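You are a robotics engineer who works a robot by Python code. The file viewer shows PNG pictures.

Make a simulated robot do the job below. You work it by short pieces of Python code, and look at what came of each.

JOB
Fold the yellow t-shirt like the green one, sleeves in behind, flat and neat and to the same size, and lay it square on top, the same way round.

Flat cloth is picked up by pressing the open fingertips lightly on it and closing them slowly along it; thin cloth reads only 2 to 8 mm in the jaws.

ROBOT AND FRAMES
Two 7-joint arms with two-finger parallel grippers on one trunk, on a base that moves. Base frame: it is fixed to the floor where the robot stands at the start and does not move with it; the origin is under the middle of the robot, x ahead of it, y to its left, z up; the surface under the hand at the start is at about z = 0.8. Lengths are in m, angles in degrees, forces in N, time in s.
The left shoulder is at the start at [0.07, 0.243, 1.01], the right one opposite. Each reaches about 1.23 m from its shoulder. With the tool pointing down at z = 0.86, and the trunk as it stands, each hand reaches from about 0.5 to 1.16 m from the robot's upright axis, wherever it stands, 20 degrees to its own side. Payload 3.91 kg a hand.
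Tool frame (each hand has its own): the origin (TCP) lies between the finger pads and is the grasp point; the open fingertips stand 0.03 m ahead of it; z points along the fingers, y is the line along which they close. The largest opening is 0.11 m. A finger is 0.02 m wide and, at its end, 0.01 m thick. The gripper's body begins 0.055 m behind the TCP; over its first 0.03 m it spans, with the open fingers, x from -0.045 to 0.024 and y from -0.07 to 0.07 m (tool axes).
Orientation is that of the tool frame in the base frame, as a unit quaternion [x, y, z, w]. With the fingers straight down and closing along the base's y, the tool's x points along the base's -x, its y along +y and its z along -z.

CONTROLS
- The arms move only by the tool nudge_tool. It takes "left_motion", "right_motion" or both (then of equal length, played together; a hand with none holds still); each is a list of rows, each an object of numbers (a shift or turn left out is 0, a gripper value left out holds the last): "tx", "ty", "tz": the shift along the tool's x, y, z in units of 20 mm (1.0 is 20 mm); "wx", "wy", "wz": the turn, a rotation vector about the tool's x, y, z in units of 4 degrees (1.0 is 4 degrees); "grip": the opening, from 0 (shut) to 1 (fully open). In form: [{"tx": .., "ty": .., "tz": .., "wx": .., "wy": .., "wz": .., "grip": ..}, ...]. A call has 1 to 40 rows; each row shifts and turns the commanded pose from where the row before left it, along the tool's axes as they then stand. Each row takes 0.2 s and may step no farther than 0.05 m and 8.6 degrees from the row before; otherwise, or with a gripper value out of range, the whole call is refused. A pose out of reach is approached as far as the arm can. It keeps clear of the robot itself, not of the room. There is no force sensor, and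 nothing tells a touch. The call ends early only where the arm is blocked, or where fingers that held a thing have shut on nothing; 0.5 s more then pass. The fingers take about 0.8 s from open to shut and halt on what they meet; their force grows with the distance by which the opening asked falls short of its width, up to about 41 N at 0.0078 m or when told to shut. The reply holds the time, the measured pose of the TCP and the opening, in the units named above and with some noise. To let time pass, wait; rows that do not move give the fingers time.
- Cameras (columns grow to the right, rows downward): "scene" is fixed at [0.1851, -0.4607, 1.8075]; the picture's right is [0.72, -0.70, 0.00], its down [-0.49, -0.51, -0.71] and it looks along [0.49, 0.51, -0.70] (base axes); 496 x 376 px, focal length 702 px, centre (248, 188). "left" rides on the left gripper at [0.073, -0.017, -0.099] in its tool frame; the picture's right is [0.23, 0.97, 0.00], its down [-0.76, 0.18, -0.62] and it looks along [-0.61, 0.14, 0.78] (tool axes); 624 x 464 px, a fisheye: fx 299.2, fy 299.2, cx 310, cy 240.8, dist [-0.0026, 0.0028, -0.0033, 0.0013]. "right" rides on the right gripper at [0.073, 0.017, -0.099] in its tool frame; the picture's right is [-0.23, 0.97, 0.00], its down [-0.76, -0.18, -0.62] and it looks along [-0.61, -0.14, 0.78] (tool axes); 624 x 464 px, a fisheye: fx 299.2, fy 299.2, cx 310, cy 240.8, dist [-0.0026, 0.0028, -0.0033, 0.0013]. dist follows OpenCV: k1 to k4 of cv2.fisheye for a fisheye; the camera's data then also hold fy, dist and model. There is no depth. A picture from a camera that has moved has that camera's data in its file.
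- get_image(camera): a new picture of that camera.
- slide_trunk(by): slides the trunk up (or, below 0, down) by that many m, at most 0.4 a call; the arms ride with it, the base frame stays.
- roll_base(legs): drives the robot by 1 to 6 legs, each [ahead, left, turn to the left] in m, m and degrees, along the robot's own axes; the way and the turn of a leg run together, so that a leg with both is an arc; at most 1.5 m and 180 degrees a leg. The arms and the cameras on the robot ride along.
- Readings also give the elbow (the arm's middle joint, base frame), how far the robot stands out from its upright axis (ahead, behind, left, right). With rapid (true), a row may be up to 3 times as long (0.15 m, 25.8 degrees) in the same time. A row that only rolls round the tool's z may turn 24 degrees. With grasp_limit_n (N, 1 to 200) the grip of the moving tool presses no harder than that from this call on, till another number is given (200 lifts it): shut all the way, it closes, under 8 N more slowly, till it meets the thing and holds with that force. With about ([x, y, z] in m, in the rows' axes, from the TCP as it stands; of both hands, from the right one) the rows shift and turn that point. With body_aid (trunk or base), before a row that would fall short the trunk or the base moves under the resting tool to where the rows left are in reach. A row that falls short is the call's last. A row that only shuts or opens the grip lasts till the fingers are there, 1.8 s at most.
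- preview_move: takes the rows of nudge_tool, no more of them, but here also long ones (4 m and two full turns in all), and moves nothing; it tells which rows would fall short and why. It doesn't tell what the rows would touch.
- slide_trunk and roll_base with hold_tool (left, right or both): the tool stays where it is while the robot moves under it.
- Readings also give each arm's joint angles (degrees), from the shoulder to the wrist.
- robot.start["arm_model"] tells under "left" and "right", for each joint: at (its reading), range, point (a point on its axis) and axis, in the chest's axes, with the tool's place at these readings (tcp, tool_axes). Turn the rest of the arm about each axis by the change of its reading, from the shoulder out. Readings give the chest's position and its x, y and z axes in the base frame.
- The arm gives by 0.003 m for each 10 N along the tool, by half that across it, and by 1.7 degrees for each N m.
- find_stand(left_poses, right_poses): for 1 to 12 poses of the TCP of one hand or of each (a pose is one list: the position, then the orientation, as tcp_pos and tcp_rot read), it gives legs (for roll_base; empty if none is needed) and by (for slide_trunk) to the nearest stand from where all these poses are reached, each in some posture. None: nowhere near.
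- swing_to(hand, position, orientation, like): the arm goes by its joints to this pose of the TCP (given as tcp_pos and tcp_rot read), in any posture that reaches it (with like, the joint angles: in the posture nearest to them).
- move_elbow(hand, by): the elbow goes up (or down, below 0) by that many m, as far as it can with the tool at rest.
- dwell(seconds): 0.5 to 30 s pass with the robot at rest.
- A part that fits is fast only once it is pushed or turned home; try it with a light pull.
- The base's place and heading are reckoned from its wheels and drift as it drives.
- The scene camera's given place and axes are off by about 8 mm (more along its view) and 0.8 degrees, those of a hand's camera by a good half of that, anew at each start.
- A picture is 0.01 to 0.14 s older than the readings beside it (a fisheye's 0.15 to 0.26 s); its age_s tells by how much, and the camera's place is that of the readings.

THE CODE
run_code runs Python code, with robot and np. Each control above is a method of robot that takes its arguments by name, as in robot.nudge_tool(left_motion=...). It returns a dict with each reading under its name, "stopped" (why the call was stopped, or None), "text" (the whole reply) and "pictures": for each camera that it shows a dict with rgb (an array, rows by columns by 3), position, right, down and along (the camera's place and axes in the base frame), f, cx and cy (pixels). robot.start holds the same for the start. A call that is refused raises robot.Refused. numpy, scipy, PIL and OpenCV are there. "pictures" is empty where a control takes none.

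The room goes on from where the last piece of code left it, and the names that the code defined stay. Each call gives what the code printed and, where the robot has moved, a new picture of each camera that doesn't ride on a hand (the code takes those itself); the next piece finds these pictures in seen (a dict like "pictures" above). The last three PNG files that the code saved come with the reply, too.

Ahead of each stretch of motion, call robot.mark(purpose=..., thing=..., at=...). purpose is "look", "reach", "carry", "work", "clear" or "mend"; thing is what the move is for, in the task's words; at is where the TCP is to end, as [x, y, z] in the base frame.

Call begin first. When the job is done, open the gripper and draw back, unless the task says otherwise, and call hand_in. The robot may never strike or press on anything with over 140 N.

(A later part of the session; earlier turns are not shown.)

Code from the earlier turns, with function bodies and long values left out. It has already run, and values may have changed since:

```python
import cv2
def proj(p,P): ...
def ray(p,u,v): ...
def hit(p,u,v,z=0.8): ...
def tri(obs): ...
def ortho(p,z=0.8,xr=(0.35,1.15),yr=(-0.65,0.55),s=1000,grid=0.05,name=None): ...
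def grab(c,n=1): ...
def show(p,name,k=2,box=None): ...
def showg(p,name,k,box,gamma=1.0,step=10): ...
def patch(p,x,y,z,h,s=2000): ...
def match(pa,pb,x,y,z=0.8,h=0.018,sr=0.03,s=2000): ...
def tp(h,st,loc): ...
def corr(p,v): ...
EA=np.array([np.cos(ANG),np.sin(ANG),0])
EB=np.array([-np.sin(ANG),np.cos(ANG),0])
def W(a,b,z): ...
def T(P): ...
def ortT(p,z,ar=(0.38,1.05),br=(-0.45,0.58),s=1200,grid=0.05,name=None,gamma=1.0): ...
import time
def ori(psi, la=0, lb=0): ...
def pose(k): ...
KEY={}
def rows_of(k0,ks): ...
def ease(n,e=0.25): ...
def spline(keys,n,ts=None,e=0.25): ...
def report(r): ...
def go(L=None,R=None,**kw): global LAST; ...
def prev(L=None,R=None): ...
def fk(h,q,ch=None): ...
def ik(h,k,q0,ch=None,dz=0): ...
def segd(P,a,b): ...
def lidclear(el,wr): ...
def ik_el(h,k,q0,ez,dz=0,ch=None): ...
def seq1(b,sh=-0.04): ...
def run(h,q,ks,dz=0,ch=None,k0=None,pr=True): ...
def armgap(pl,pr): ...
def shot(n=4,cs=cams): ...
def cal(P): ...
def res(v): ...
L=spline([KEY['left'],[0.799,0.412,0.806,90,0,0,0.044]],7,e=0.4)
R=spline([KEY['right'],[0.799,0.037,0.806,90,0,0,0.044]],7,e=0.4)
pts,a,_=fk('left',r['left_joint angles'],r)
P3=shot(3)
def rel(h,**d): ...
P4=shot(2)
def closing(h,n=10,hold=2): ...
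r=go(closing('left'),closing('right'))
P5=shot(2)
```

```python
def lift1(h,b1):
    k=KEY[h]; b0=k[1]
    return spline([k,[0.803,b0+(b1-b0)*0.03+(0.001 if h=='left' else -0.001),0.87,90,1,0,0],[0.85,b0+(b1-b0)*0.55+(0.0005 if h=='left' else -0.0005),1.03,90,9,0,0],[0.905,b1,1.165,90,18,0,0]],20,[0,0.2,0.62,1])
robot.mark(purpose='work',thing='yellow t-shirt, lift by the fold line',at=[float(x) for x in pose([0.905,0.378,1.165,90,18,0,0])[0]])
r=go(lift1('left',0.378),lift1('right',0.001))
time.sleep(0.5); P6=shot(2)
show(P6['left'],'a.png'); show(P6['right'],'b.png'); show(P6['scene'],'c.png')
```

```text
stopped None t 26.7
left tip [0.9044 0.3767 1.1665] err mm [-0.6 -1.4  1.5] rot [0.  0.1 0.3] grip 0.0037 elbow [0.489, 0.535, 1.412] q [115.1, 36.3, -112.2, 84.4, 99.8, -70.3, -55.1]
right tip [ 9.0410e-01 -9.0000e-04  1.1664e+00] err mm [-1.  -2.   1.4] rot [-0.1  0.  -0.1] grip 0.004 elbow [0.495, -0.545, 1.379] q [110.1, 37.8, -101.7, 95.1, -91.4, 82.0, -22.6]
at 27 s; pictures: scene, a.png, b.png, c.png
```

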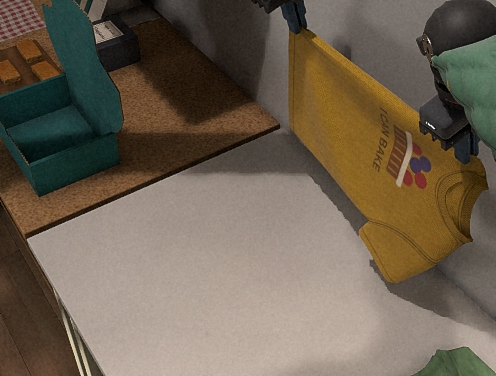

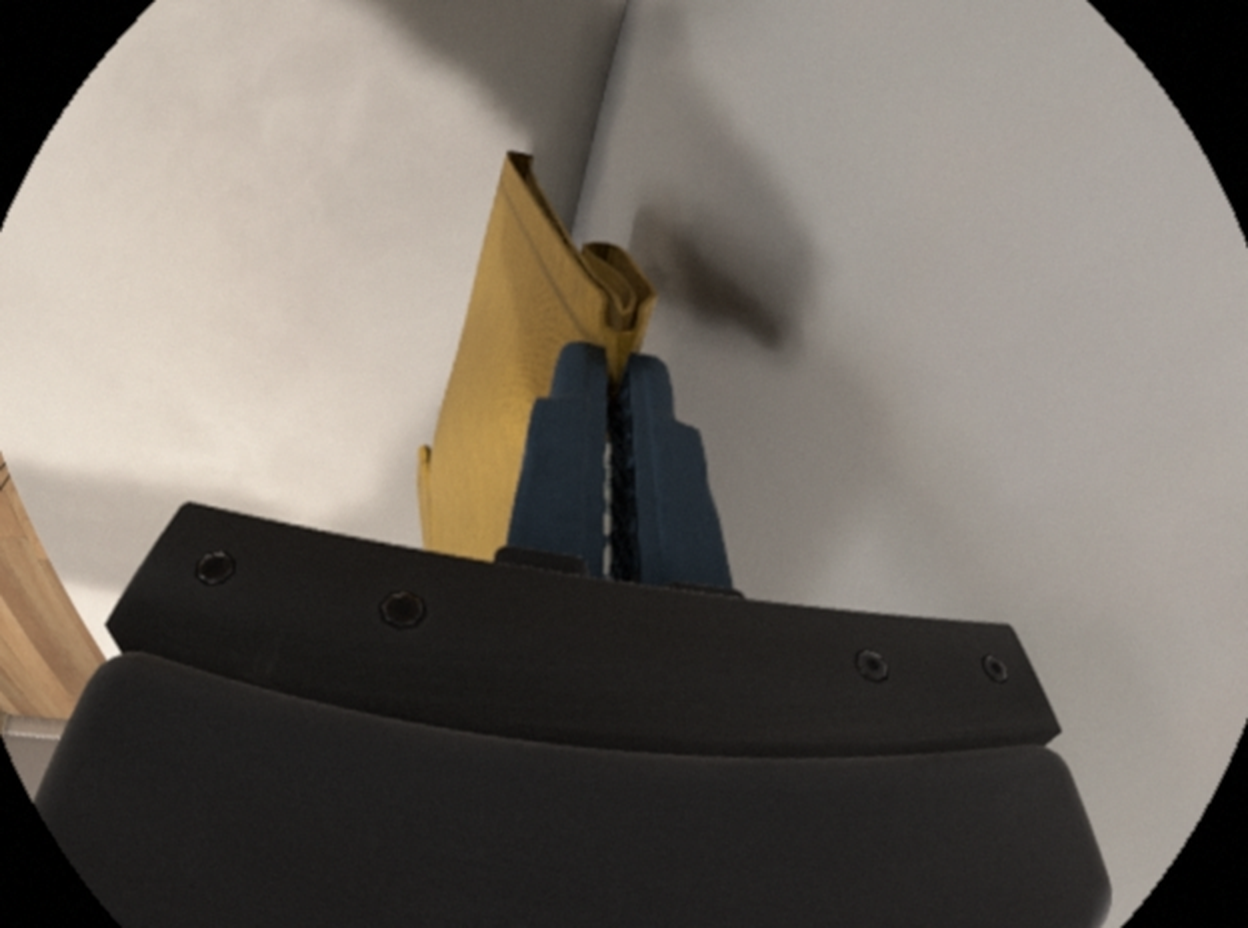

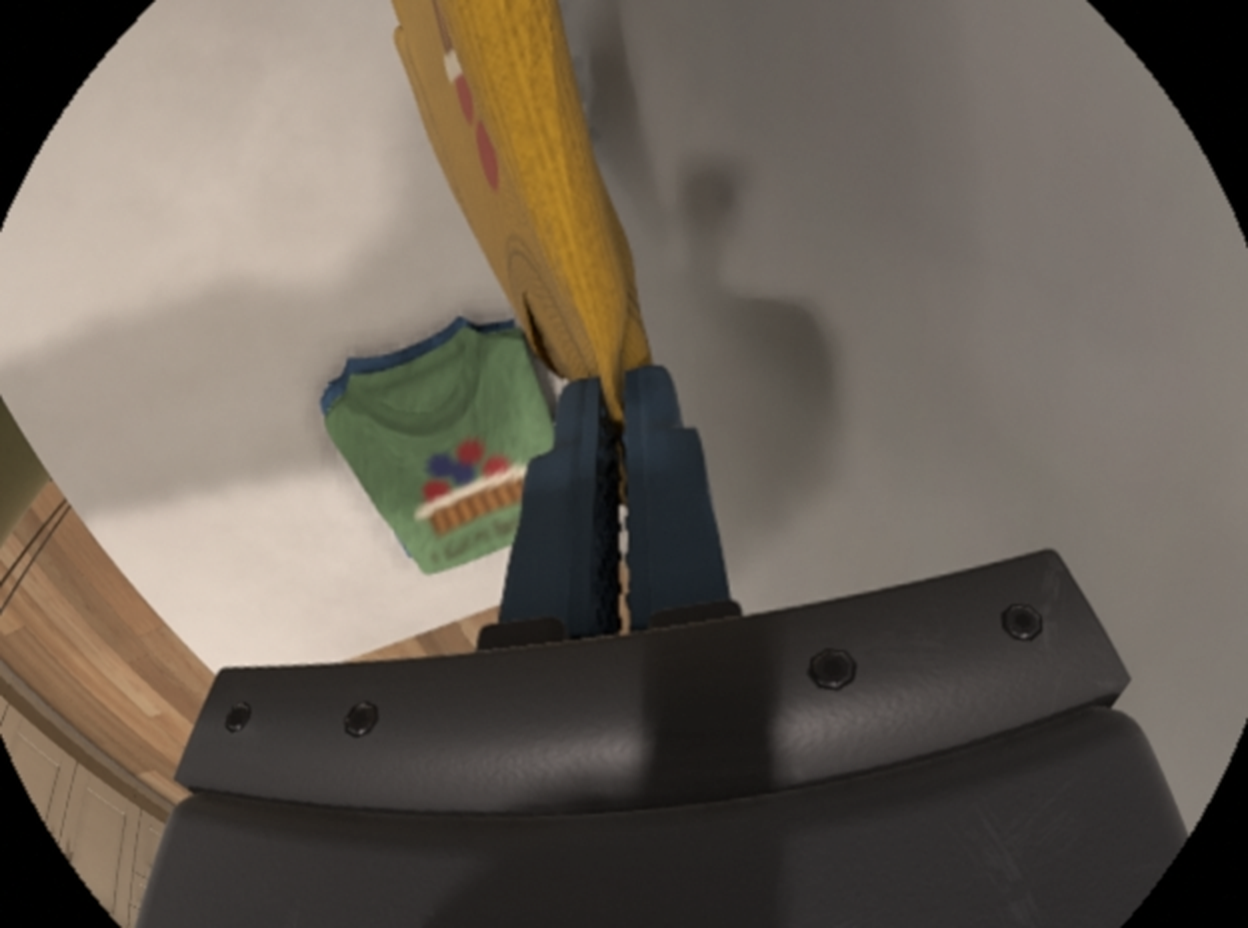

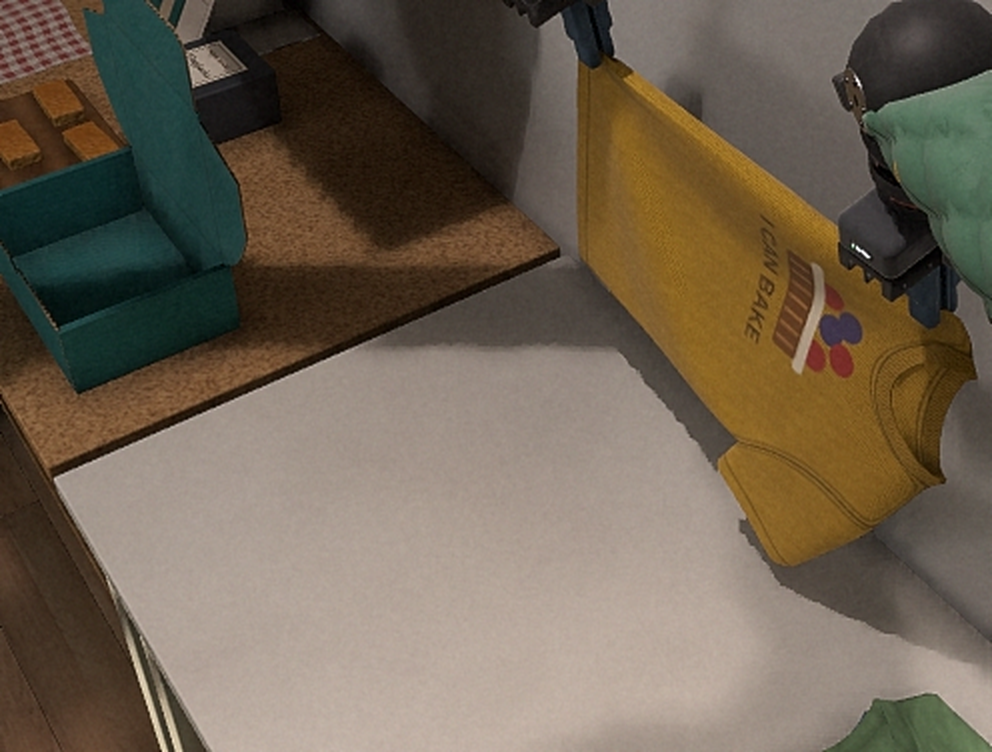

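```python
C6=cal(P6)
def hitA(p,u,v,a):
    d=ray(p,u,v); return T(p['position']+d*(a-p['position']@EA)/(d@EA))
def hitB(p,u,v,b):
    d=ray(p,u,v); return T(p['position']+d*(b-p['position']@EB)/(d@EB))
for n,uv in [('tip',(392,283)),('cuff',(359,231)),('hem',(291,130)),('collar',(473,241))]: print(n,hitA(C6['scene'],*uv,0.905).round(3))
print('cuff',[ (T(X).round(3),e) for X,e in [tri([(C6['scene'],359,231),(C6['left'],211,223),(C6['right'],198,15)])]])
print('hem',[ (T(X).round(3),e) for X,e in [tri([(C6['scene'],291,130),(C6['left'],254,76)])]])
print('tip at b=.06',hitB(C6['scene'],392,283,0.06))
ortT(C6['right'],0.835,ar=(0.68,0.98),br=(-0.36,-0.04),s=3000,grid=0.02,name='c.png',gamma=0.7)
show(P6['left'],'a.png',6,(230,60,350,200))
```

```text
tip [0.905 0.071 0.809]
cuff [0.905 0.169 0.856]
hem [0.905 0.381 0.943]
collar [ 0.905 -0.051  1.038]
cuff [(array([0.883, 0.149, 0.888]), [np.float64(3.396298681916829e-05), np.float64(0.0016441305314338396), np.float64(0.001626149285736317)])]
hem [(array([0.913, 0.393, 0.932]), [np.float64(0.00047240044841174094), np.float64(0.0004724004484117322)])]
tip at b=.06 [0.89044923 0.06       0.83206087]
at 27 s; pictures: c.png, a.png
```

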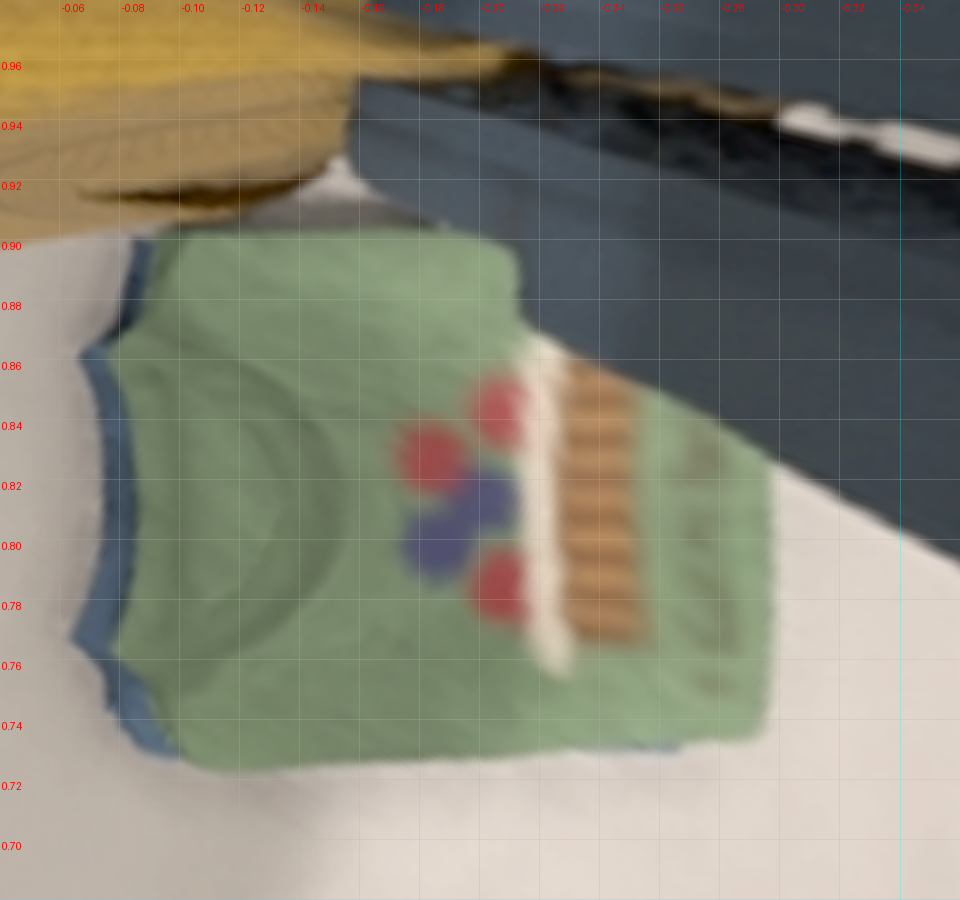

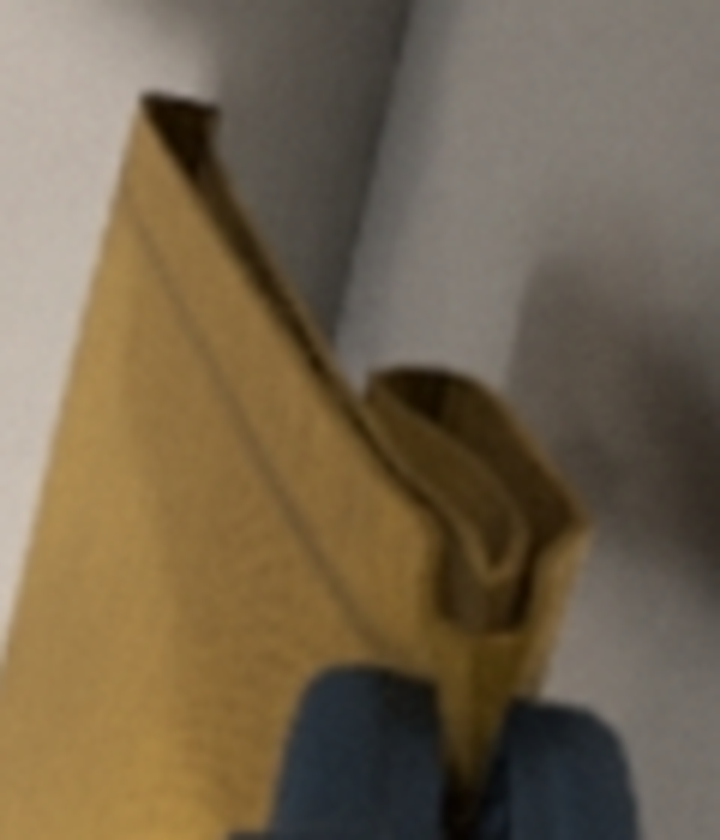

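```python
def lay1(h):
    k=KEY[h]; b=k[1]
    return spline([k,[0.897,b,1.138,90,19,0,0],[0.84,b,1.098,90,22,0,0],[0.71,b,0.97,90,32,0,0],[0.605,b,0.858,90,41,0,0],[0.548,b,0.815,90,44,0,0]],30,[0,0.07,0.22,0.56,0.84,1],e=0.2)
L,R=lay1('left'),lay1('right')
ex=lambda b:[[0.515,b,0.84,90,42,0,0.018],[0.52,b,0.89,90,30,0,0.018]]
r=prev(L+ex(0.378),R+ex(0.001))
if 'every row' in r['text']:
    robot.mark(purpose='work',thing='yellow t-shirt, lay face down with first side folded in',at=[float(x) for x in pose(L[-1])[0]])
    r=go(L,R)
    time.sleep(0.3); P7=shot(2)
    show(P7['left'],'a.png'); show(P7['right'],'b.png'); show(P7['scene'],'c.png')
```

```text
every row is in reach
stopped None t 33.7
left tip [0.5465 0.3777 0.8171] err mm [-1.4 -0.3  2.2] rot [ 0.3 -0.1  0.2] grip 0.0036 elbow [0.3079, 0.728, 1.195] q [86.2, 67.0, -123.3, 136.3, 11.4, -56.8, -0.3]
right tip [ 5.467e-01 -1.000e-04  8.161e-01] err mm [-1.3 -1.2  1. ] rot [-0.1  0.1 -0. ] grip 0.004 elbow [0.536, -0.511, 1.165] q [84.5, 32.9, -124.7, 139.2, -159.0, 97.2, 38.3]
at 34 s; pictures: scene, a.png, b.png, c.png
```

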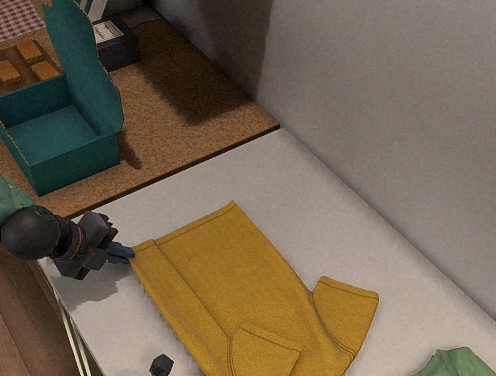

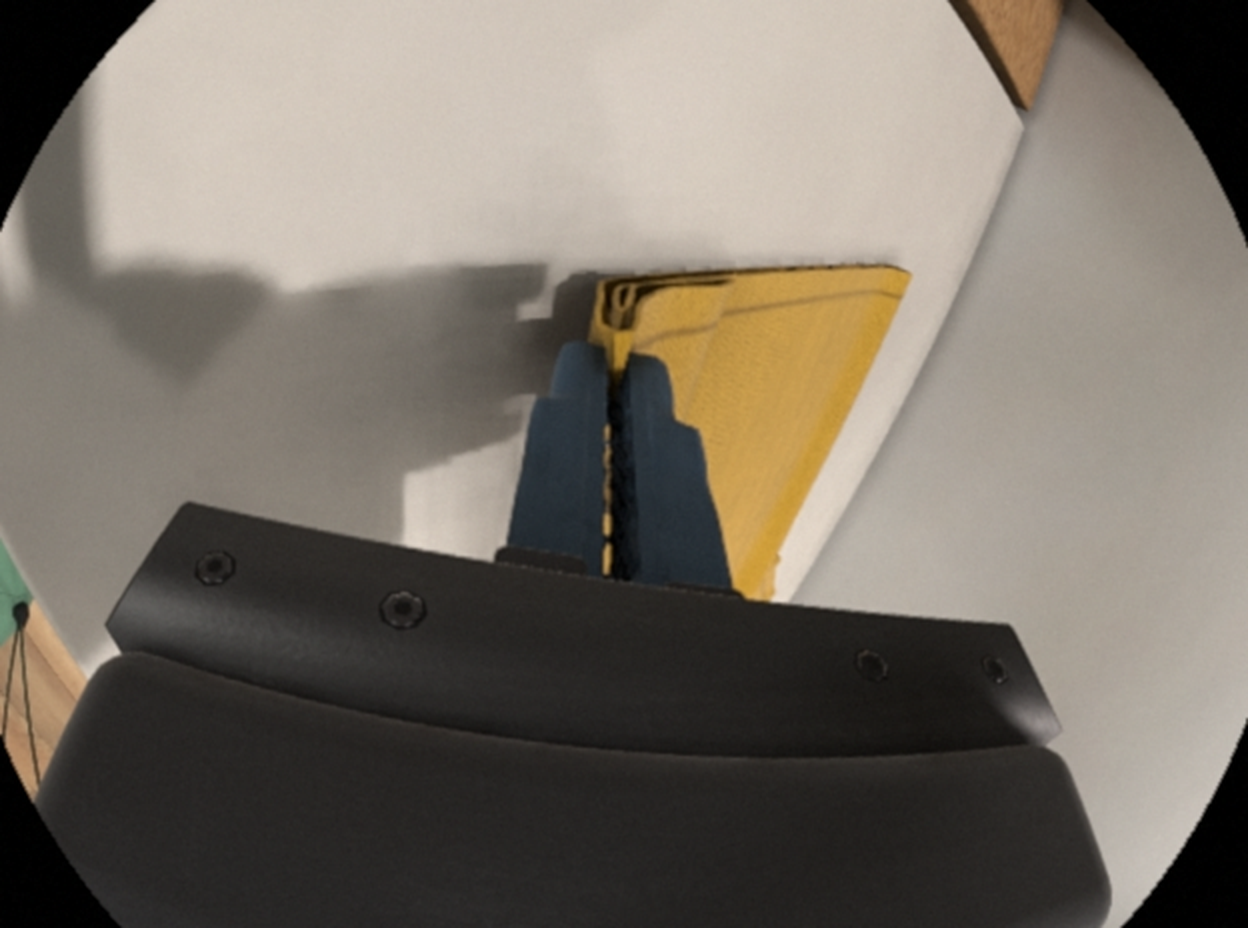

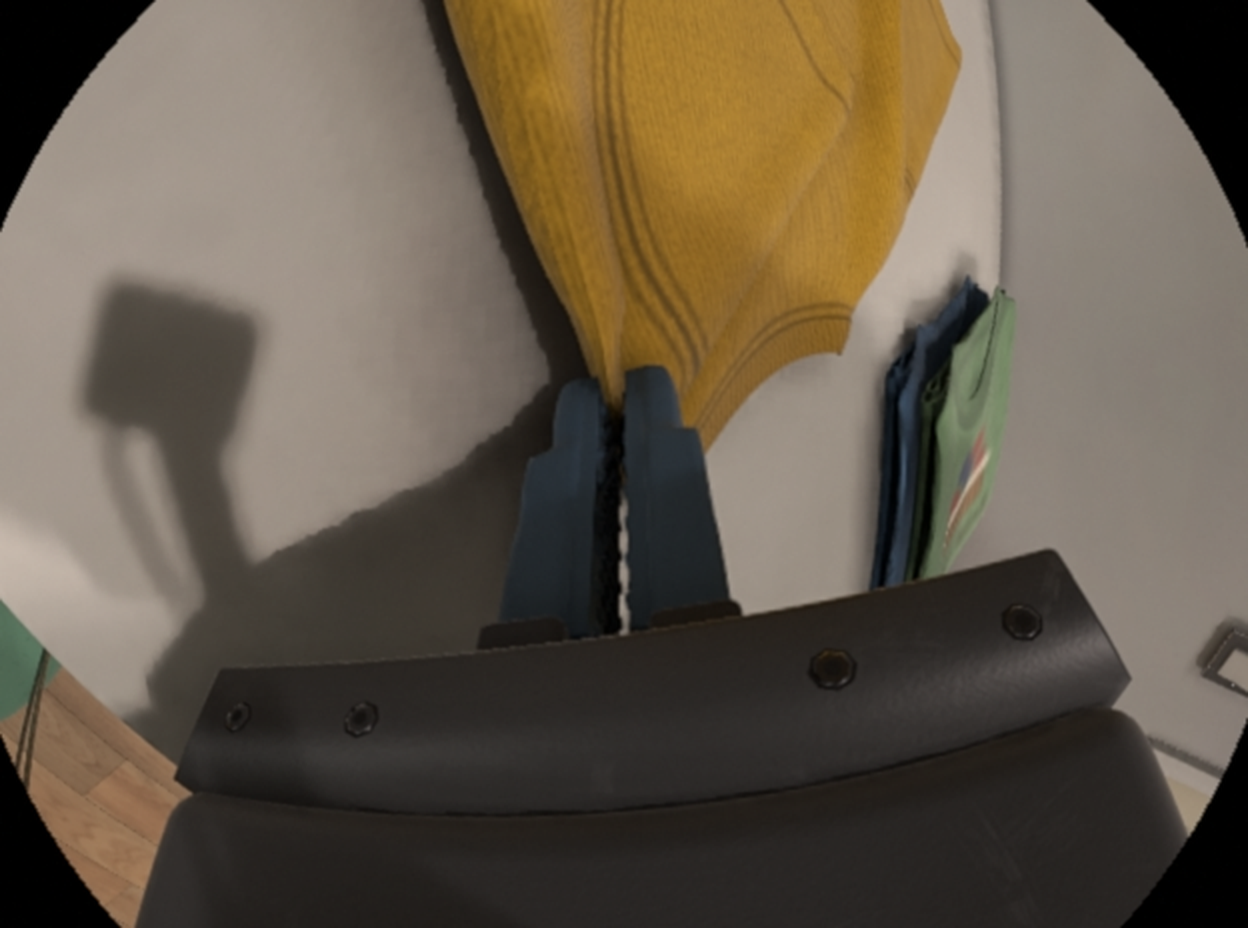

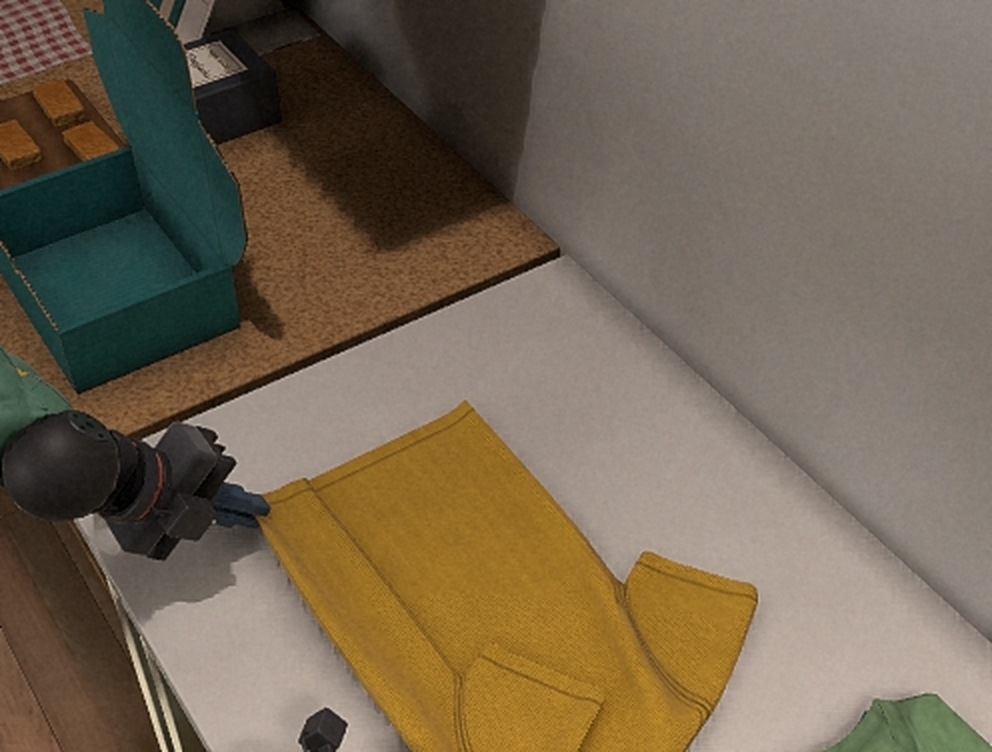

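```python
P7=shot(8); C7=cal(P7)
ortT(C7['scene'],0.805,ar=(0.48,0.95),br=(-0.12,0.45),s=2000,name='a.png',gamma=0.8)
show(P7['scene'],'b.png',5,(180,180,400,376))
show(P7['left'],'c.png',6,(280,110,480,310))
```

```text
at 34 s; pictures: a.png, b.png, c.png
```

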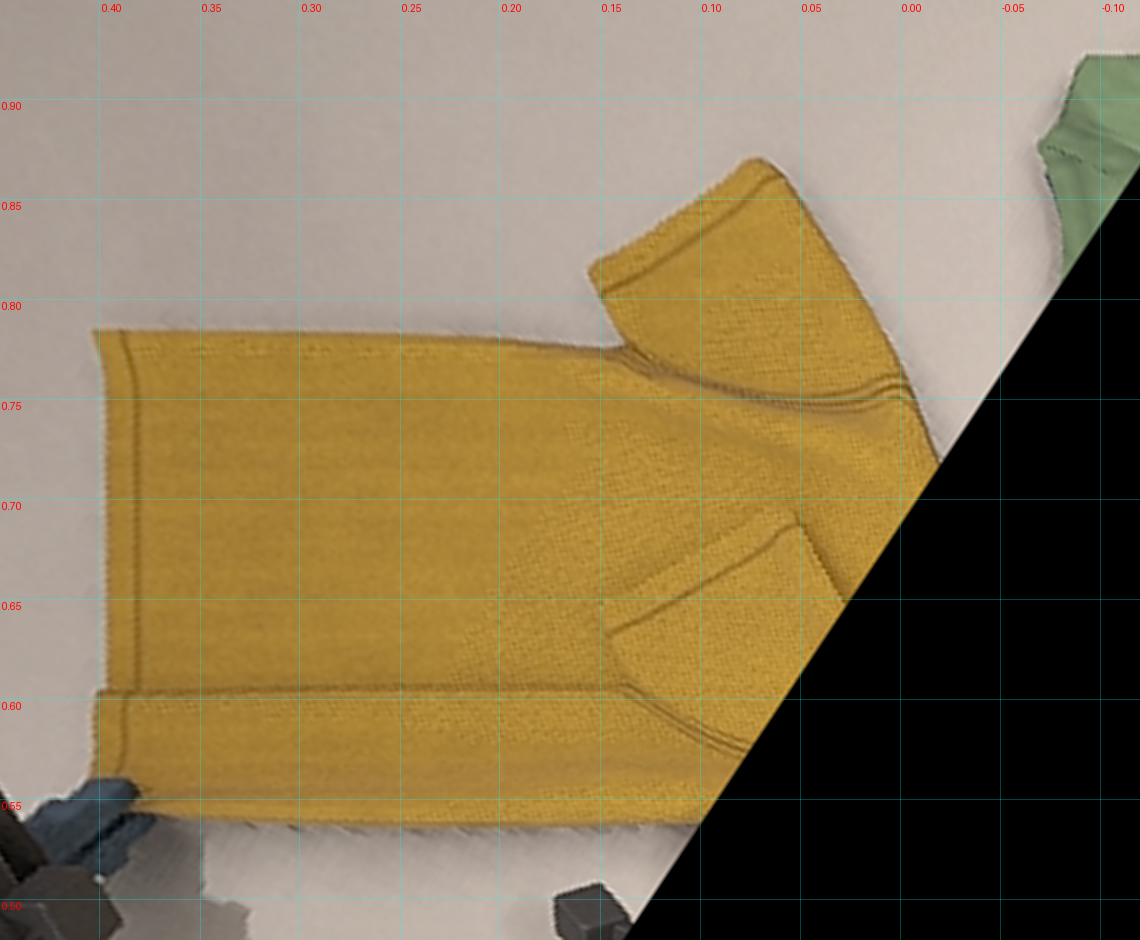

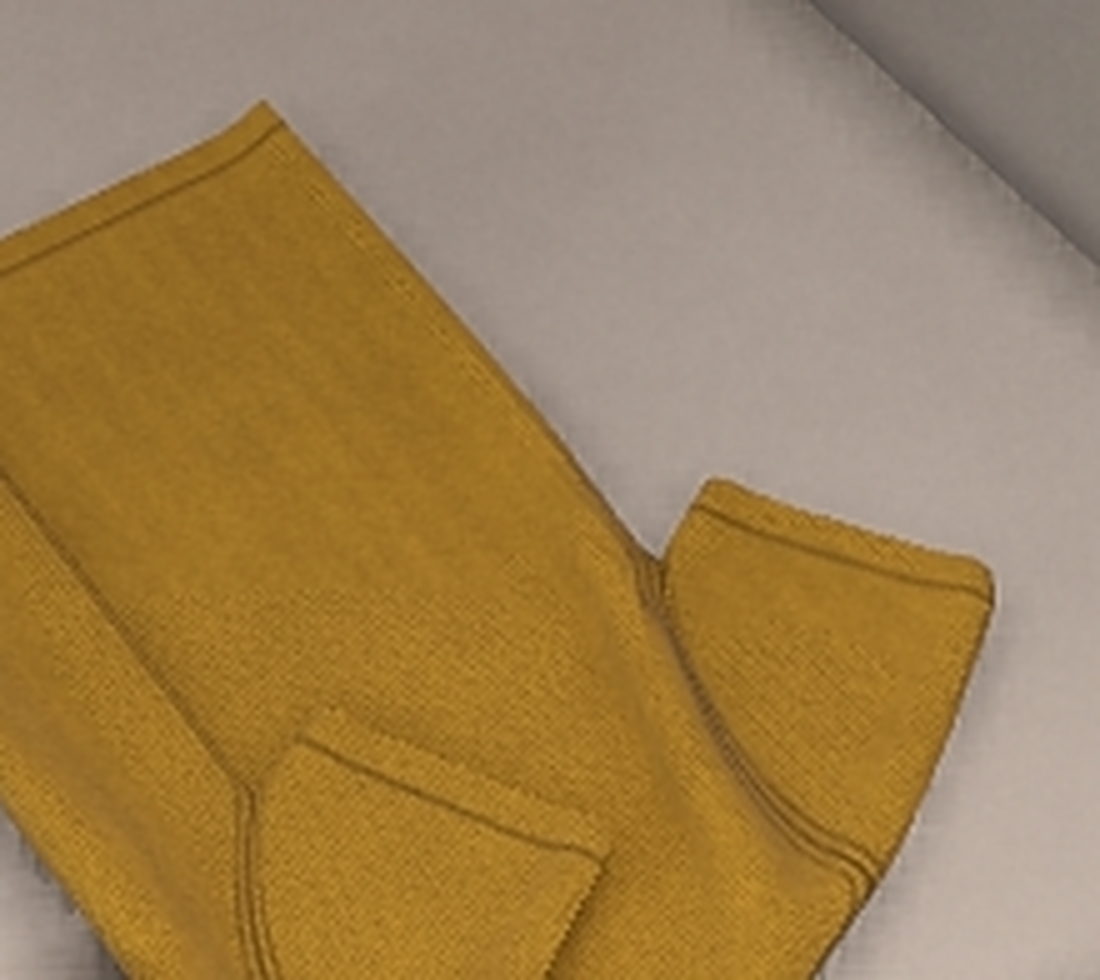

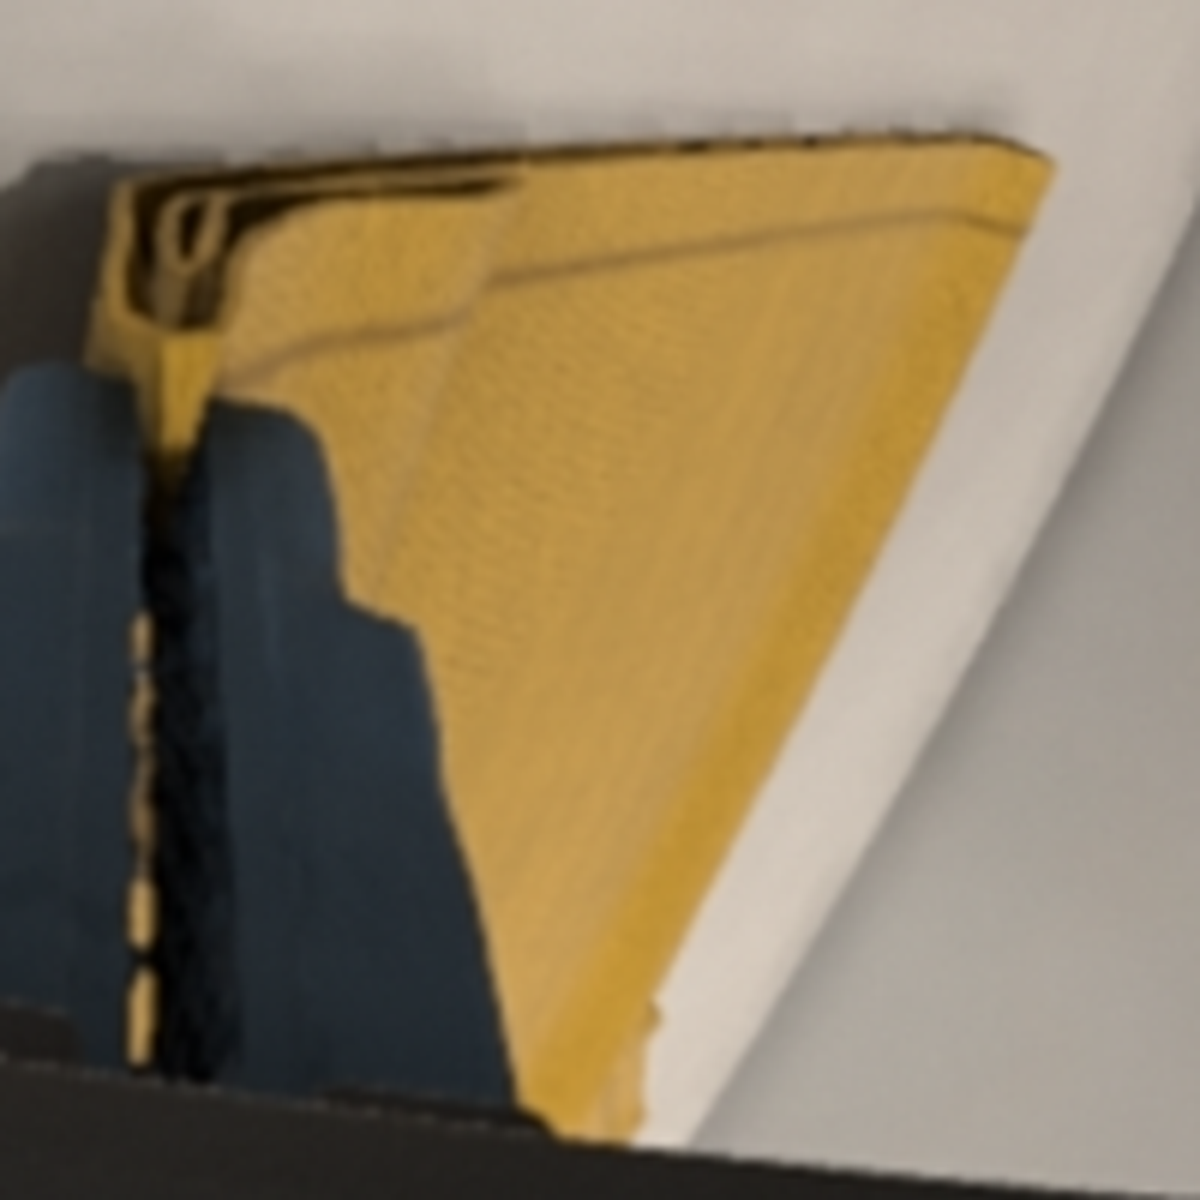

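```python
def rel1(h,b1):
    k=KEY[h]; b=k[1]
    s=spline([k,[0.538,b,0.815,90,44,0,0]],3)
    s+=[np.array([0.538,b,0.817,90,44,0,0.018])]*3
    s+=spline([s[-1],[0.515,b,0.833,90,42,0,0.018],[0.515,b,0.87,90,33,0,0.022],[0.60,(b+b1)/2,0.95,90,15,0,0.035],[0.70,b1,0.97,90,3,0,0.04]],18,[0,0.2,0.38,0.72,1])
    return s
L,R=rel1('left',0.378),rel1('right',0.07)
r=prev(L,R)
if 'every row' in r['text']:
    robot.mark(purpose='clear',thing='yellow t-shirt, first fold',at=[float(x) for x in pose(L[-1])[0]])
    r=go(L,R)
    time.sleep(0.3); P8=shot(5); C8=cal(P8)
    show(P8['left'],'a.png'); show(P8['right'],'b.png')
    ortT(C8['right'],0.806,ar=(0.48,0.95),br=(-0.12,0.45),s=2000,name='c.png',gamma=0.8)
```

```text
every row is in reach
stopped None t 39.1
left tip [0.6983 0.3771 0.9721] err mm [-1.7 -0.9  2.1] rot [-0.   0.   0.2] grip 0.0406 elbow [0.438, 0.629, 1.326] q [107.2, 49.0, -115.4, 109.3, 94.0, -72.6, -43.0]
right tip [0.6985 0.0686 0.972 ] err mm [-1.6 -1.4  2. ] rot [-0.2 -0.1  0.3] grip 0.0391 elbow [0.527, -0.531, 1.272] q [96.2, 36.0, -100.7, 113.4, -91.9, 81.3, -1.8]
at 39 s; pictures: scene, a.png, b.png, c.png
```

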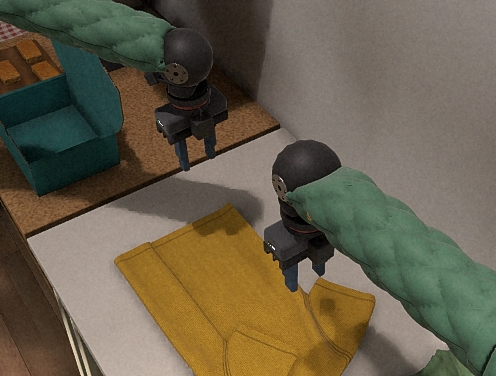

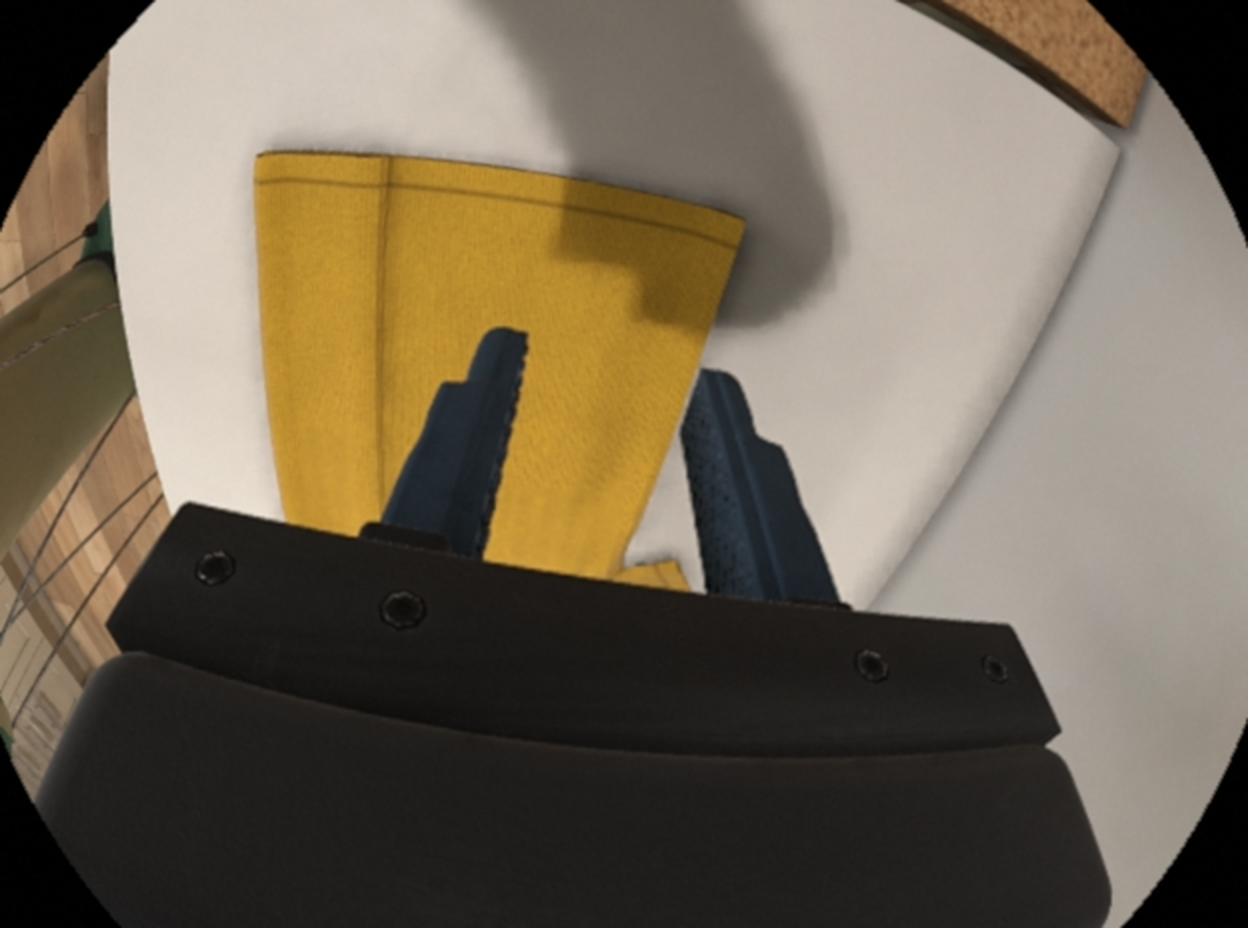

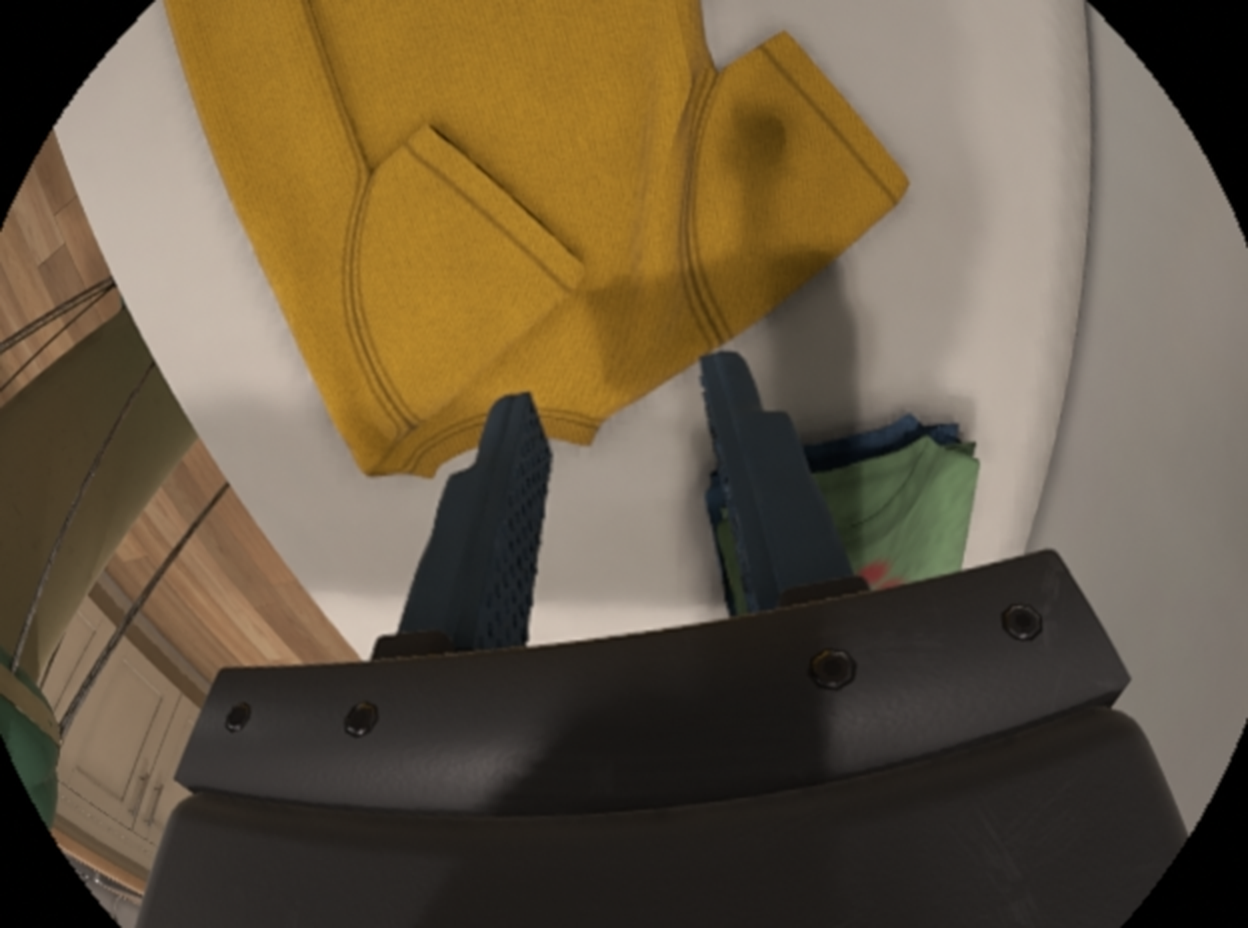

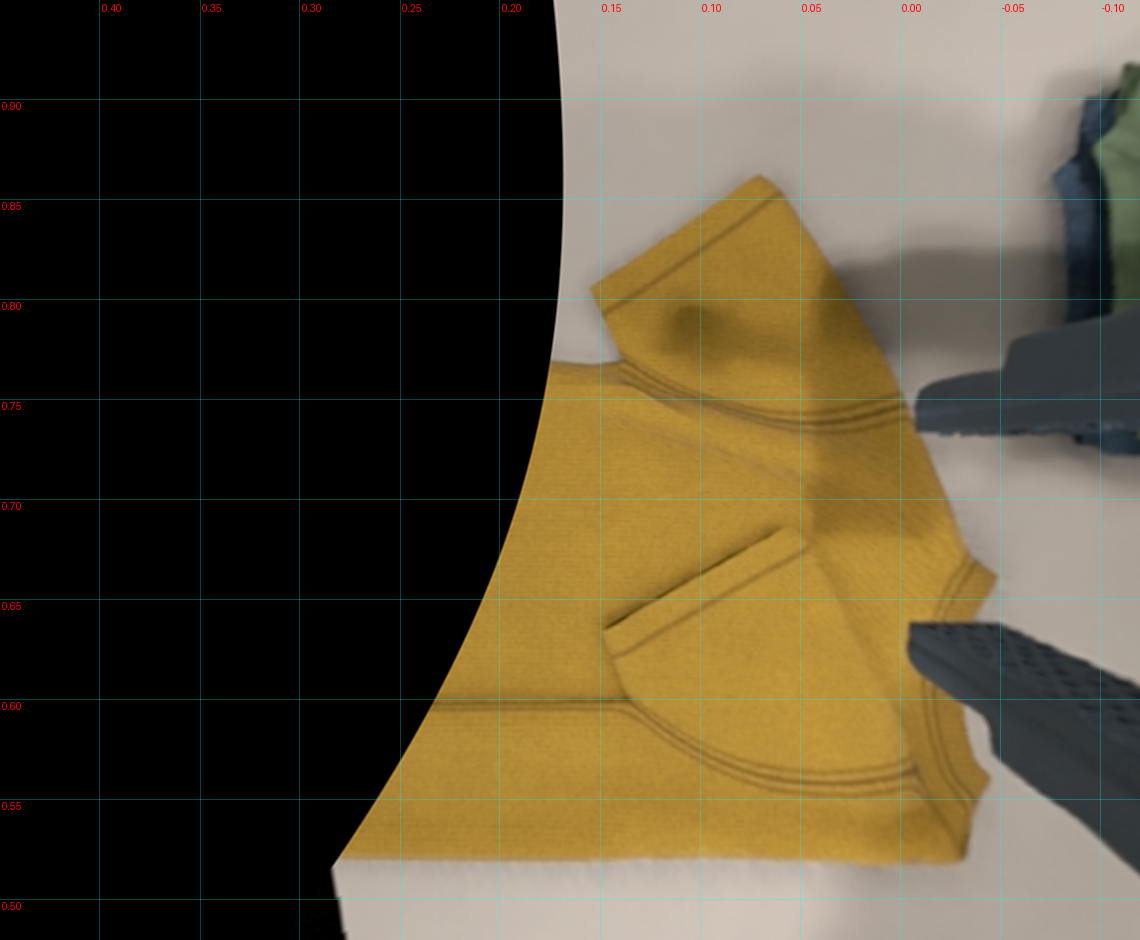

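```python
ortT(C8['left'],0.806,ar=(0.48,0.95),br=(-0.12,0.45),s=2000,name='a.png',gamma=0.8)
ortT(C8['scene'],0.806,ar=(0.48,0.95),br=(-0.12,0.45),s=2000,name='b.png',gamma=0.8)
def depth(pa,pb,a,b,h=0.012,zs=np.arange(0.795,0.85,0.001),z0=0.808):
    X0=W(a,b,z0); d=X0-pa['position']; best=[]
    for z in zs:
        X=pa['position']+d*(z-pa['position'][2])/d[2]
        A=patch(pa,X[0],X[1],z,h).sum(-1); B=patch(pb,X[0],X[1],z,h).sum(-1)
        A-=cv2.GaussianBlur(A,(0,0),8); B-=cv2.GaussianBlur(B,(0,0),8)
        best.append(np.corrcoef(A.ravel(),B.ravel())[0,1])
    i=int(np.argmax(best)); return round(zs[i],4),round(best[i],2)
for n,a,b in [('armpit far',0.765,0.137),('seam',0.747,0.1),('shoulder',0.745,0.0),('tip',0.855,0.067),('cuff',0.8,0.148),('1st armpit',0.6,0.135),('1st tip',0.68,0.055)]:
    print(n,depth(C8['right'],C8['scene'],a,b))
for n,a,b in [('hem far',0.775,0.392),('hem flap',0.6,0.392),('hem near',0.525,0.392)]:
    print(n,depth(C8['left'],C8['scene'],a,b))
```

```text
armpit far (np.float64(0.801), np.float64(0.77))
seam (np.float64(0.807), np.float64(0.72))
shoulder (np.float64(0.8), np.float64(0.11))
tip (np.float64(0.805), np.float64(0.82))
cuff (np.float64(0.806), np.float64(0.6))
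1st armpit (np.float64(0.807), np.float64(0.42))
1st tip (np.float64(0.81), np.float64(0.56))
hem far (np.float64(0.796), np.float64(0.3))
hem flap (np.float64(0.805), np.float64(0.44))
hem near (np.float64(0.809), np.float64(0.7))
at 39 s; pictures: a.png, b.png
```

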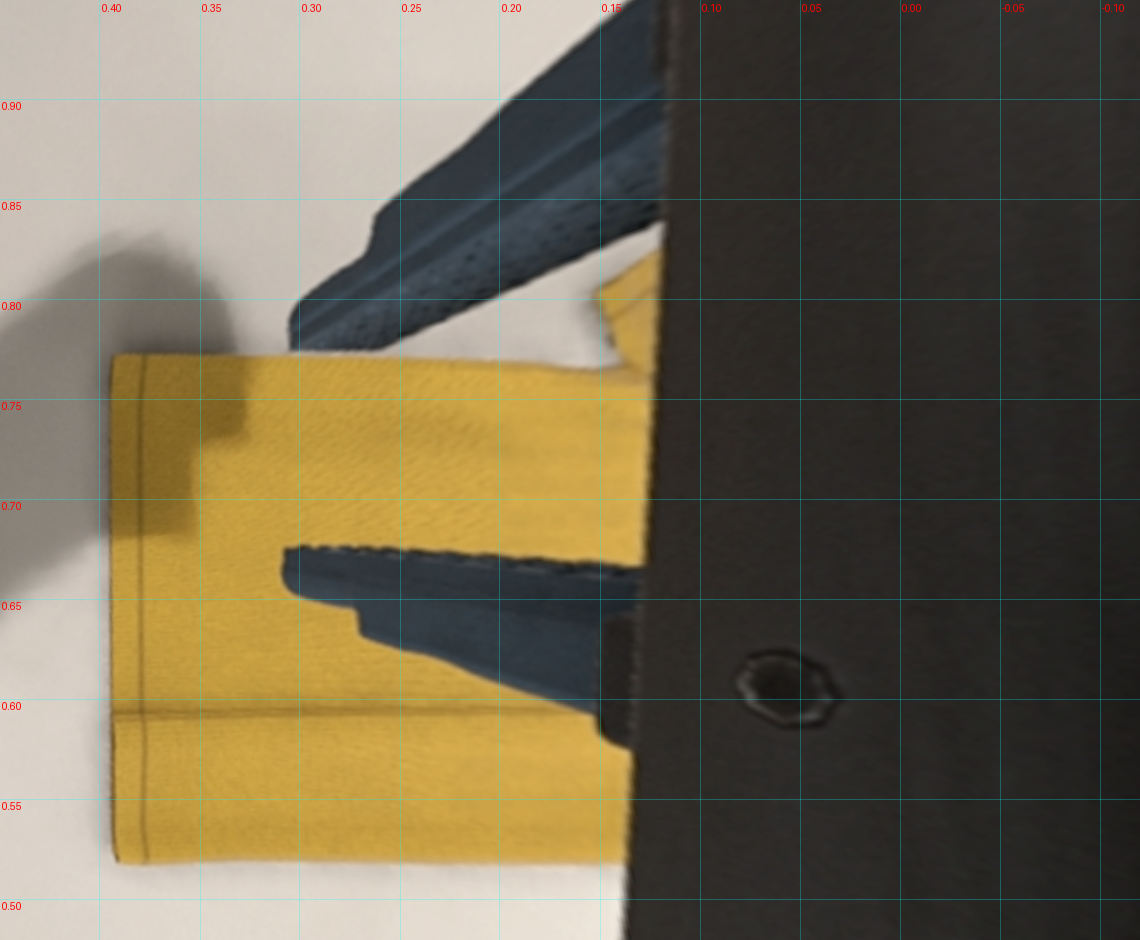

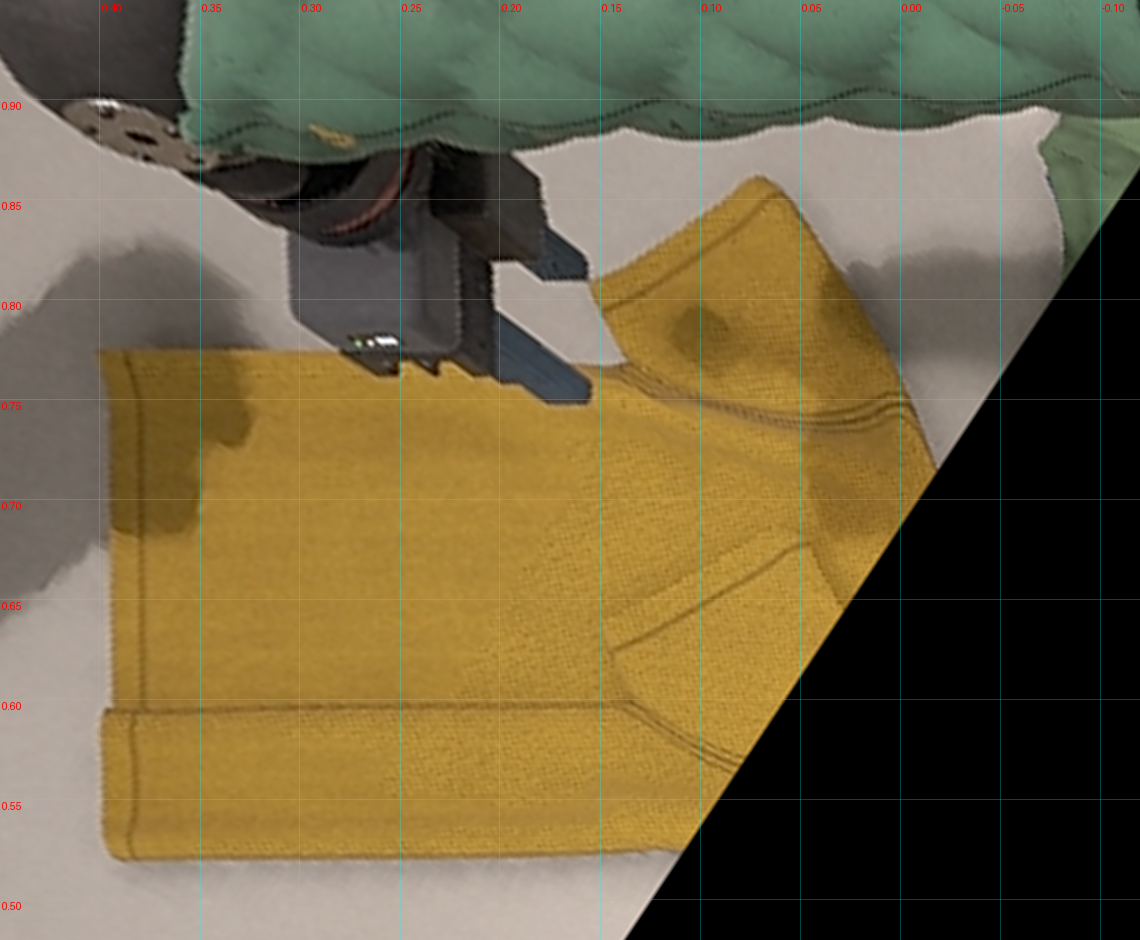

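```python
def down(h,a,b,z,n=12,g=0.04):
    k=KEY[h]; e=[a,b,z,k[3],0,0,g]
    s=spline([k,[a-0.15*(a-k[0]),b-0.15*(b-k[1]),0.87,k[3],0,0,g],[a,b,z+0.012,k[3],0,0,g]],n,[0,0.62,1],e=0.3)
    return s+[np.array([a,b,z+0.006,k[3],0,0,g]),np.array([a,b,z+0.002,k[3],0,0,g]),np.array(e)]
L=down('left',0.7485,0.376,0.7985); R=down('right',0.8275,0.081,0.7988)
robot.mark(purpose='reach',thing='yellow t-shirt, far hem corner and sleeve',at=[float(x) for x in pose(L[-1])[0]])
r=go(L,R)
pts,a,_=fk('left',r['left_joint angles'],r); print('lid',lidclear(pts[4],pts[5]))
time.sleep(0.3); P9=shot(2)
show(P9['left'],'a.png'); show(P9['right'],'b.png')
```

```text
stopped None t 42.6
left tip [0.7468 0.3757 0.8023] err mm [-1.7 -0.3  3.8] rot [ 0.2 -0.   0.2] grip 0.0398 elbow [0.498, 0.574, 1.247] q [94.6, 41.2, -118.5, 96.3, 90.4, -64.1, -46.5]
right tip [0.8268 0.0798 0.803 ] err mm [-0.7 -1.2  4.2] rot [ 0.1 -0.1  0.2] grip 0.039 elbow [0.557, -0.475, 1.178] q [84.9, 29.2, -104.1, 89.4, -94.9, 73.1, -17.7]
lid 0.09099549592352618
at 43 s; pictures: scene, a.png, b.png
```

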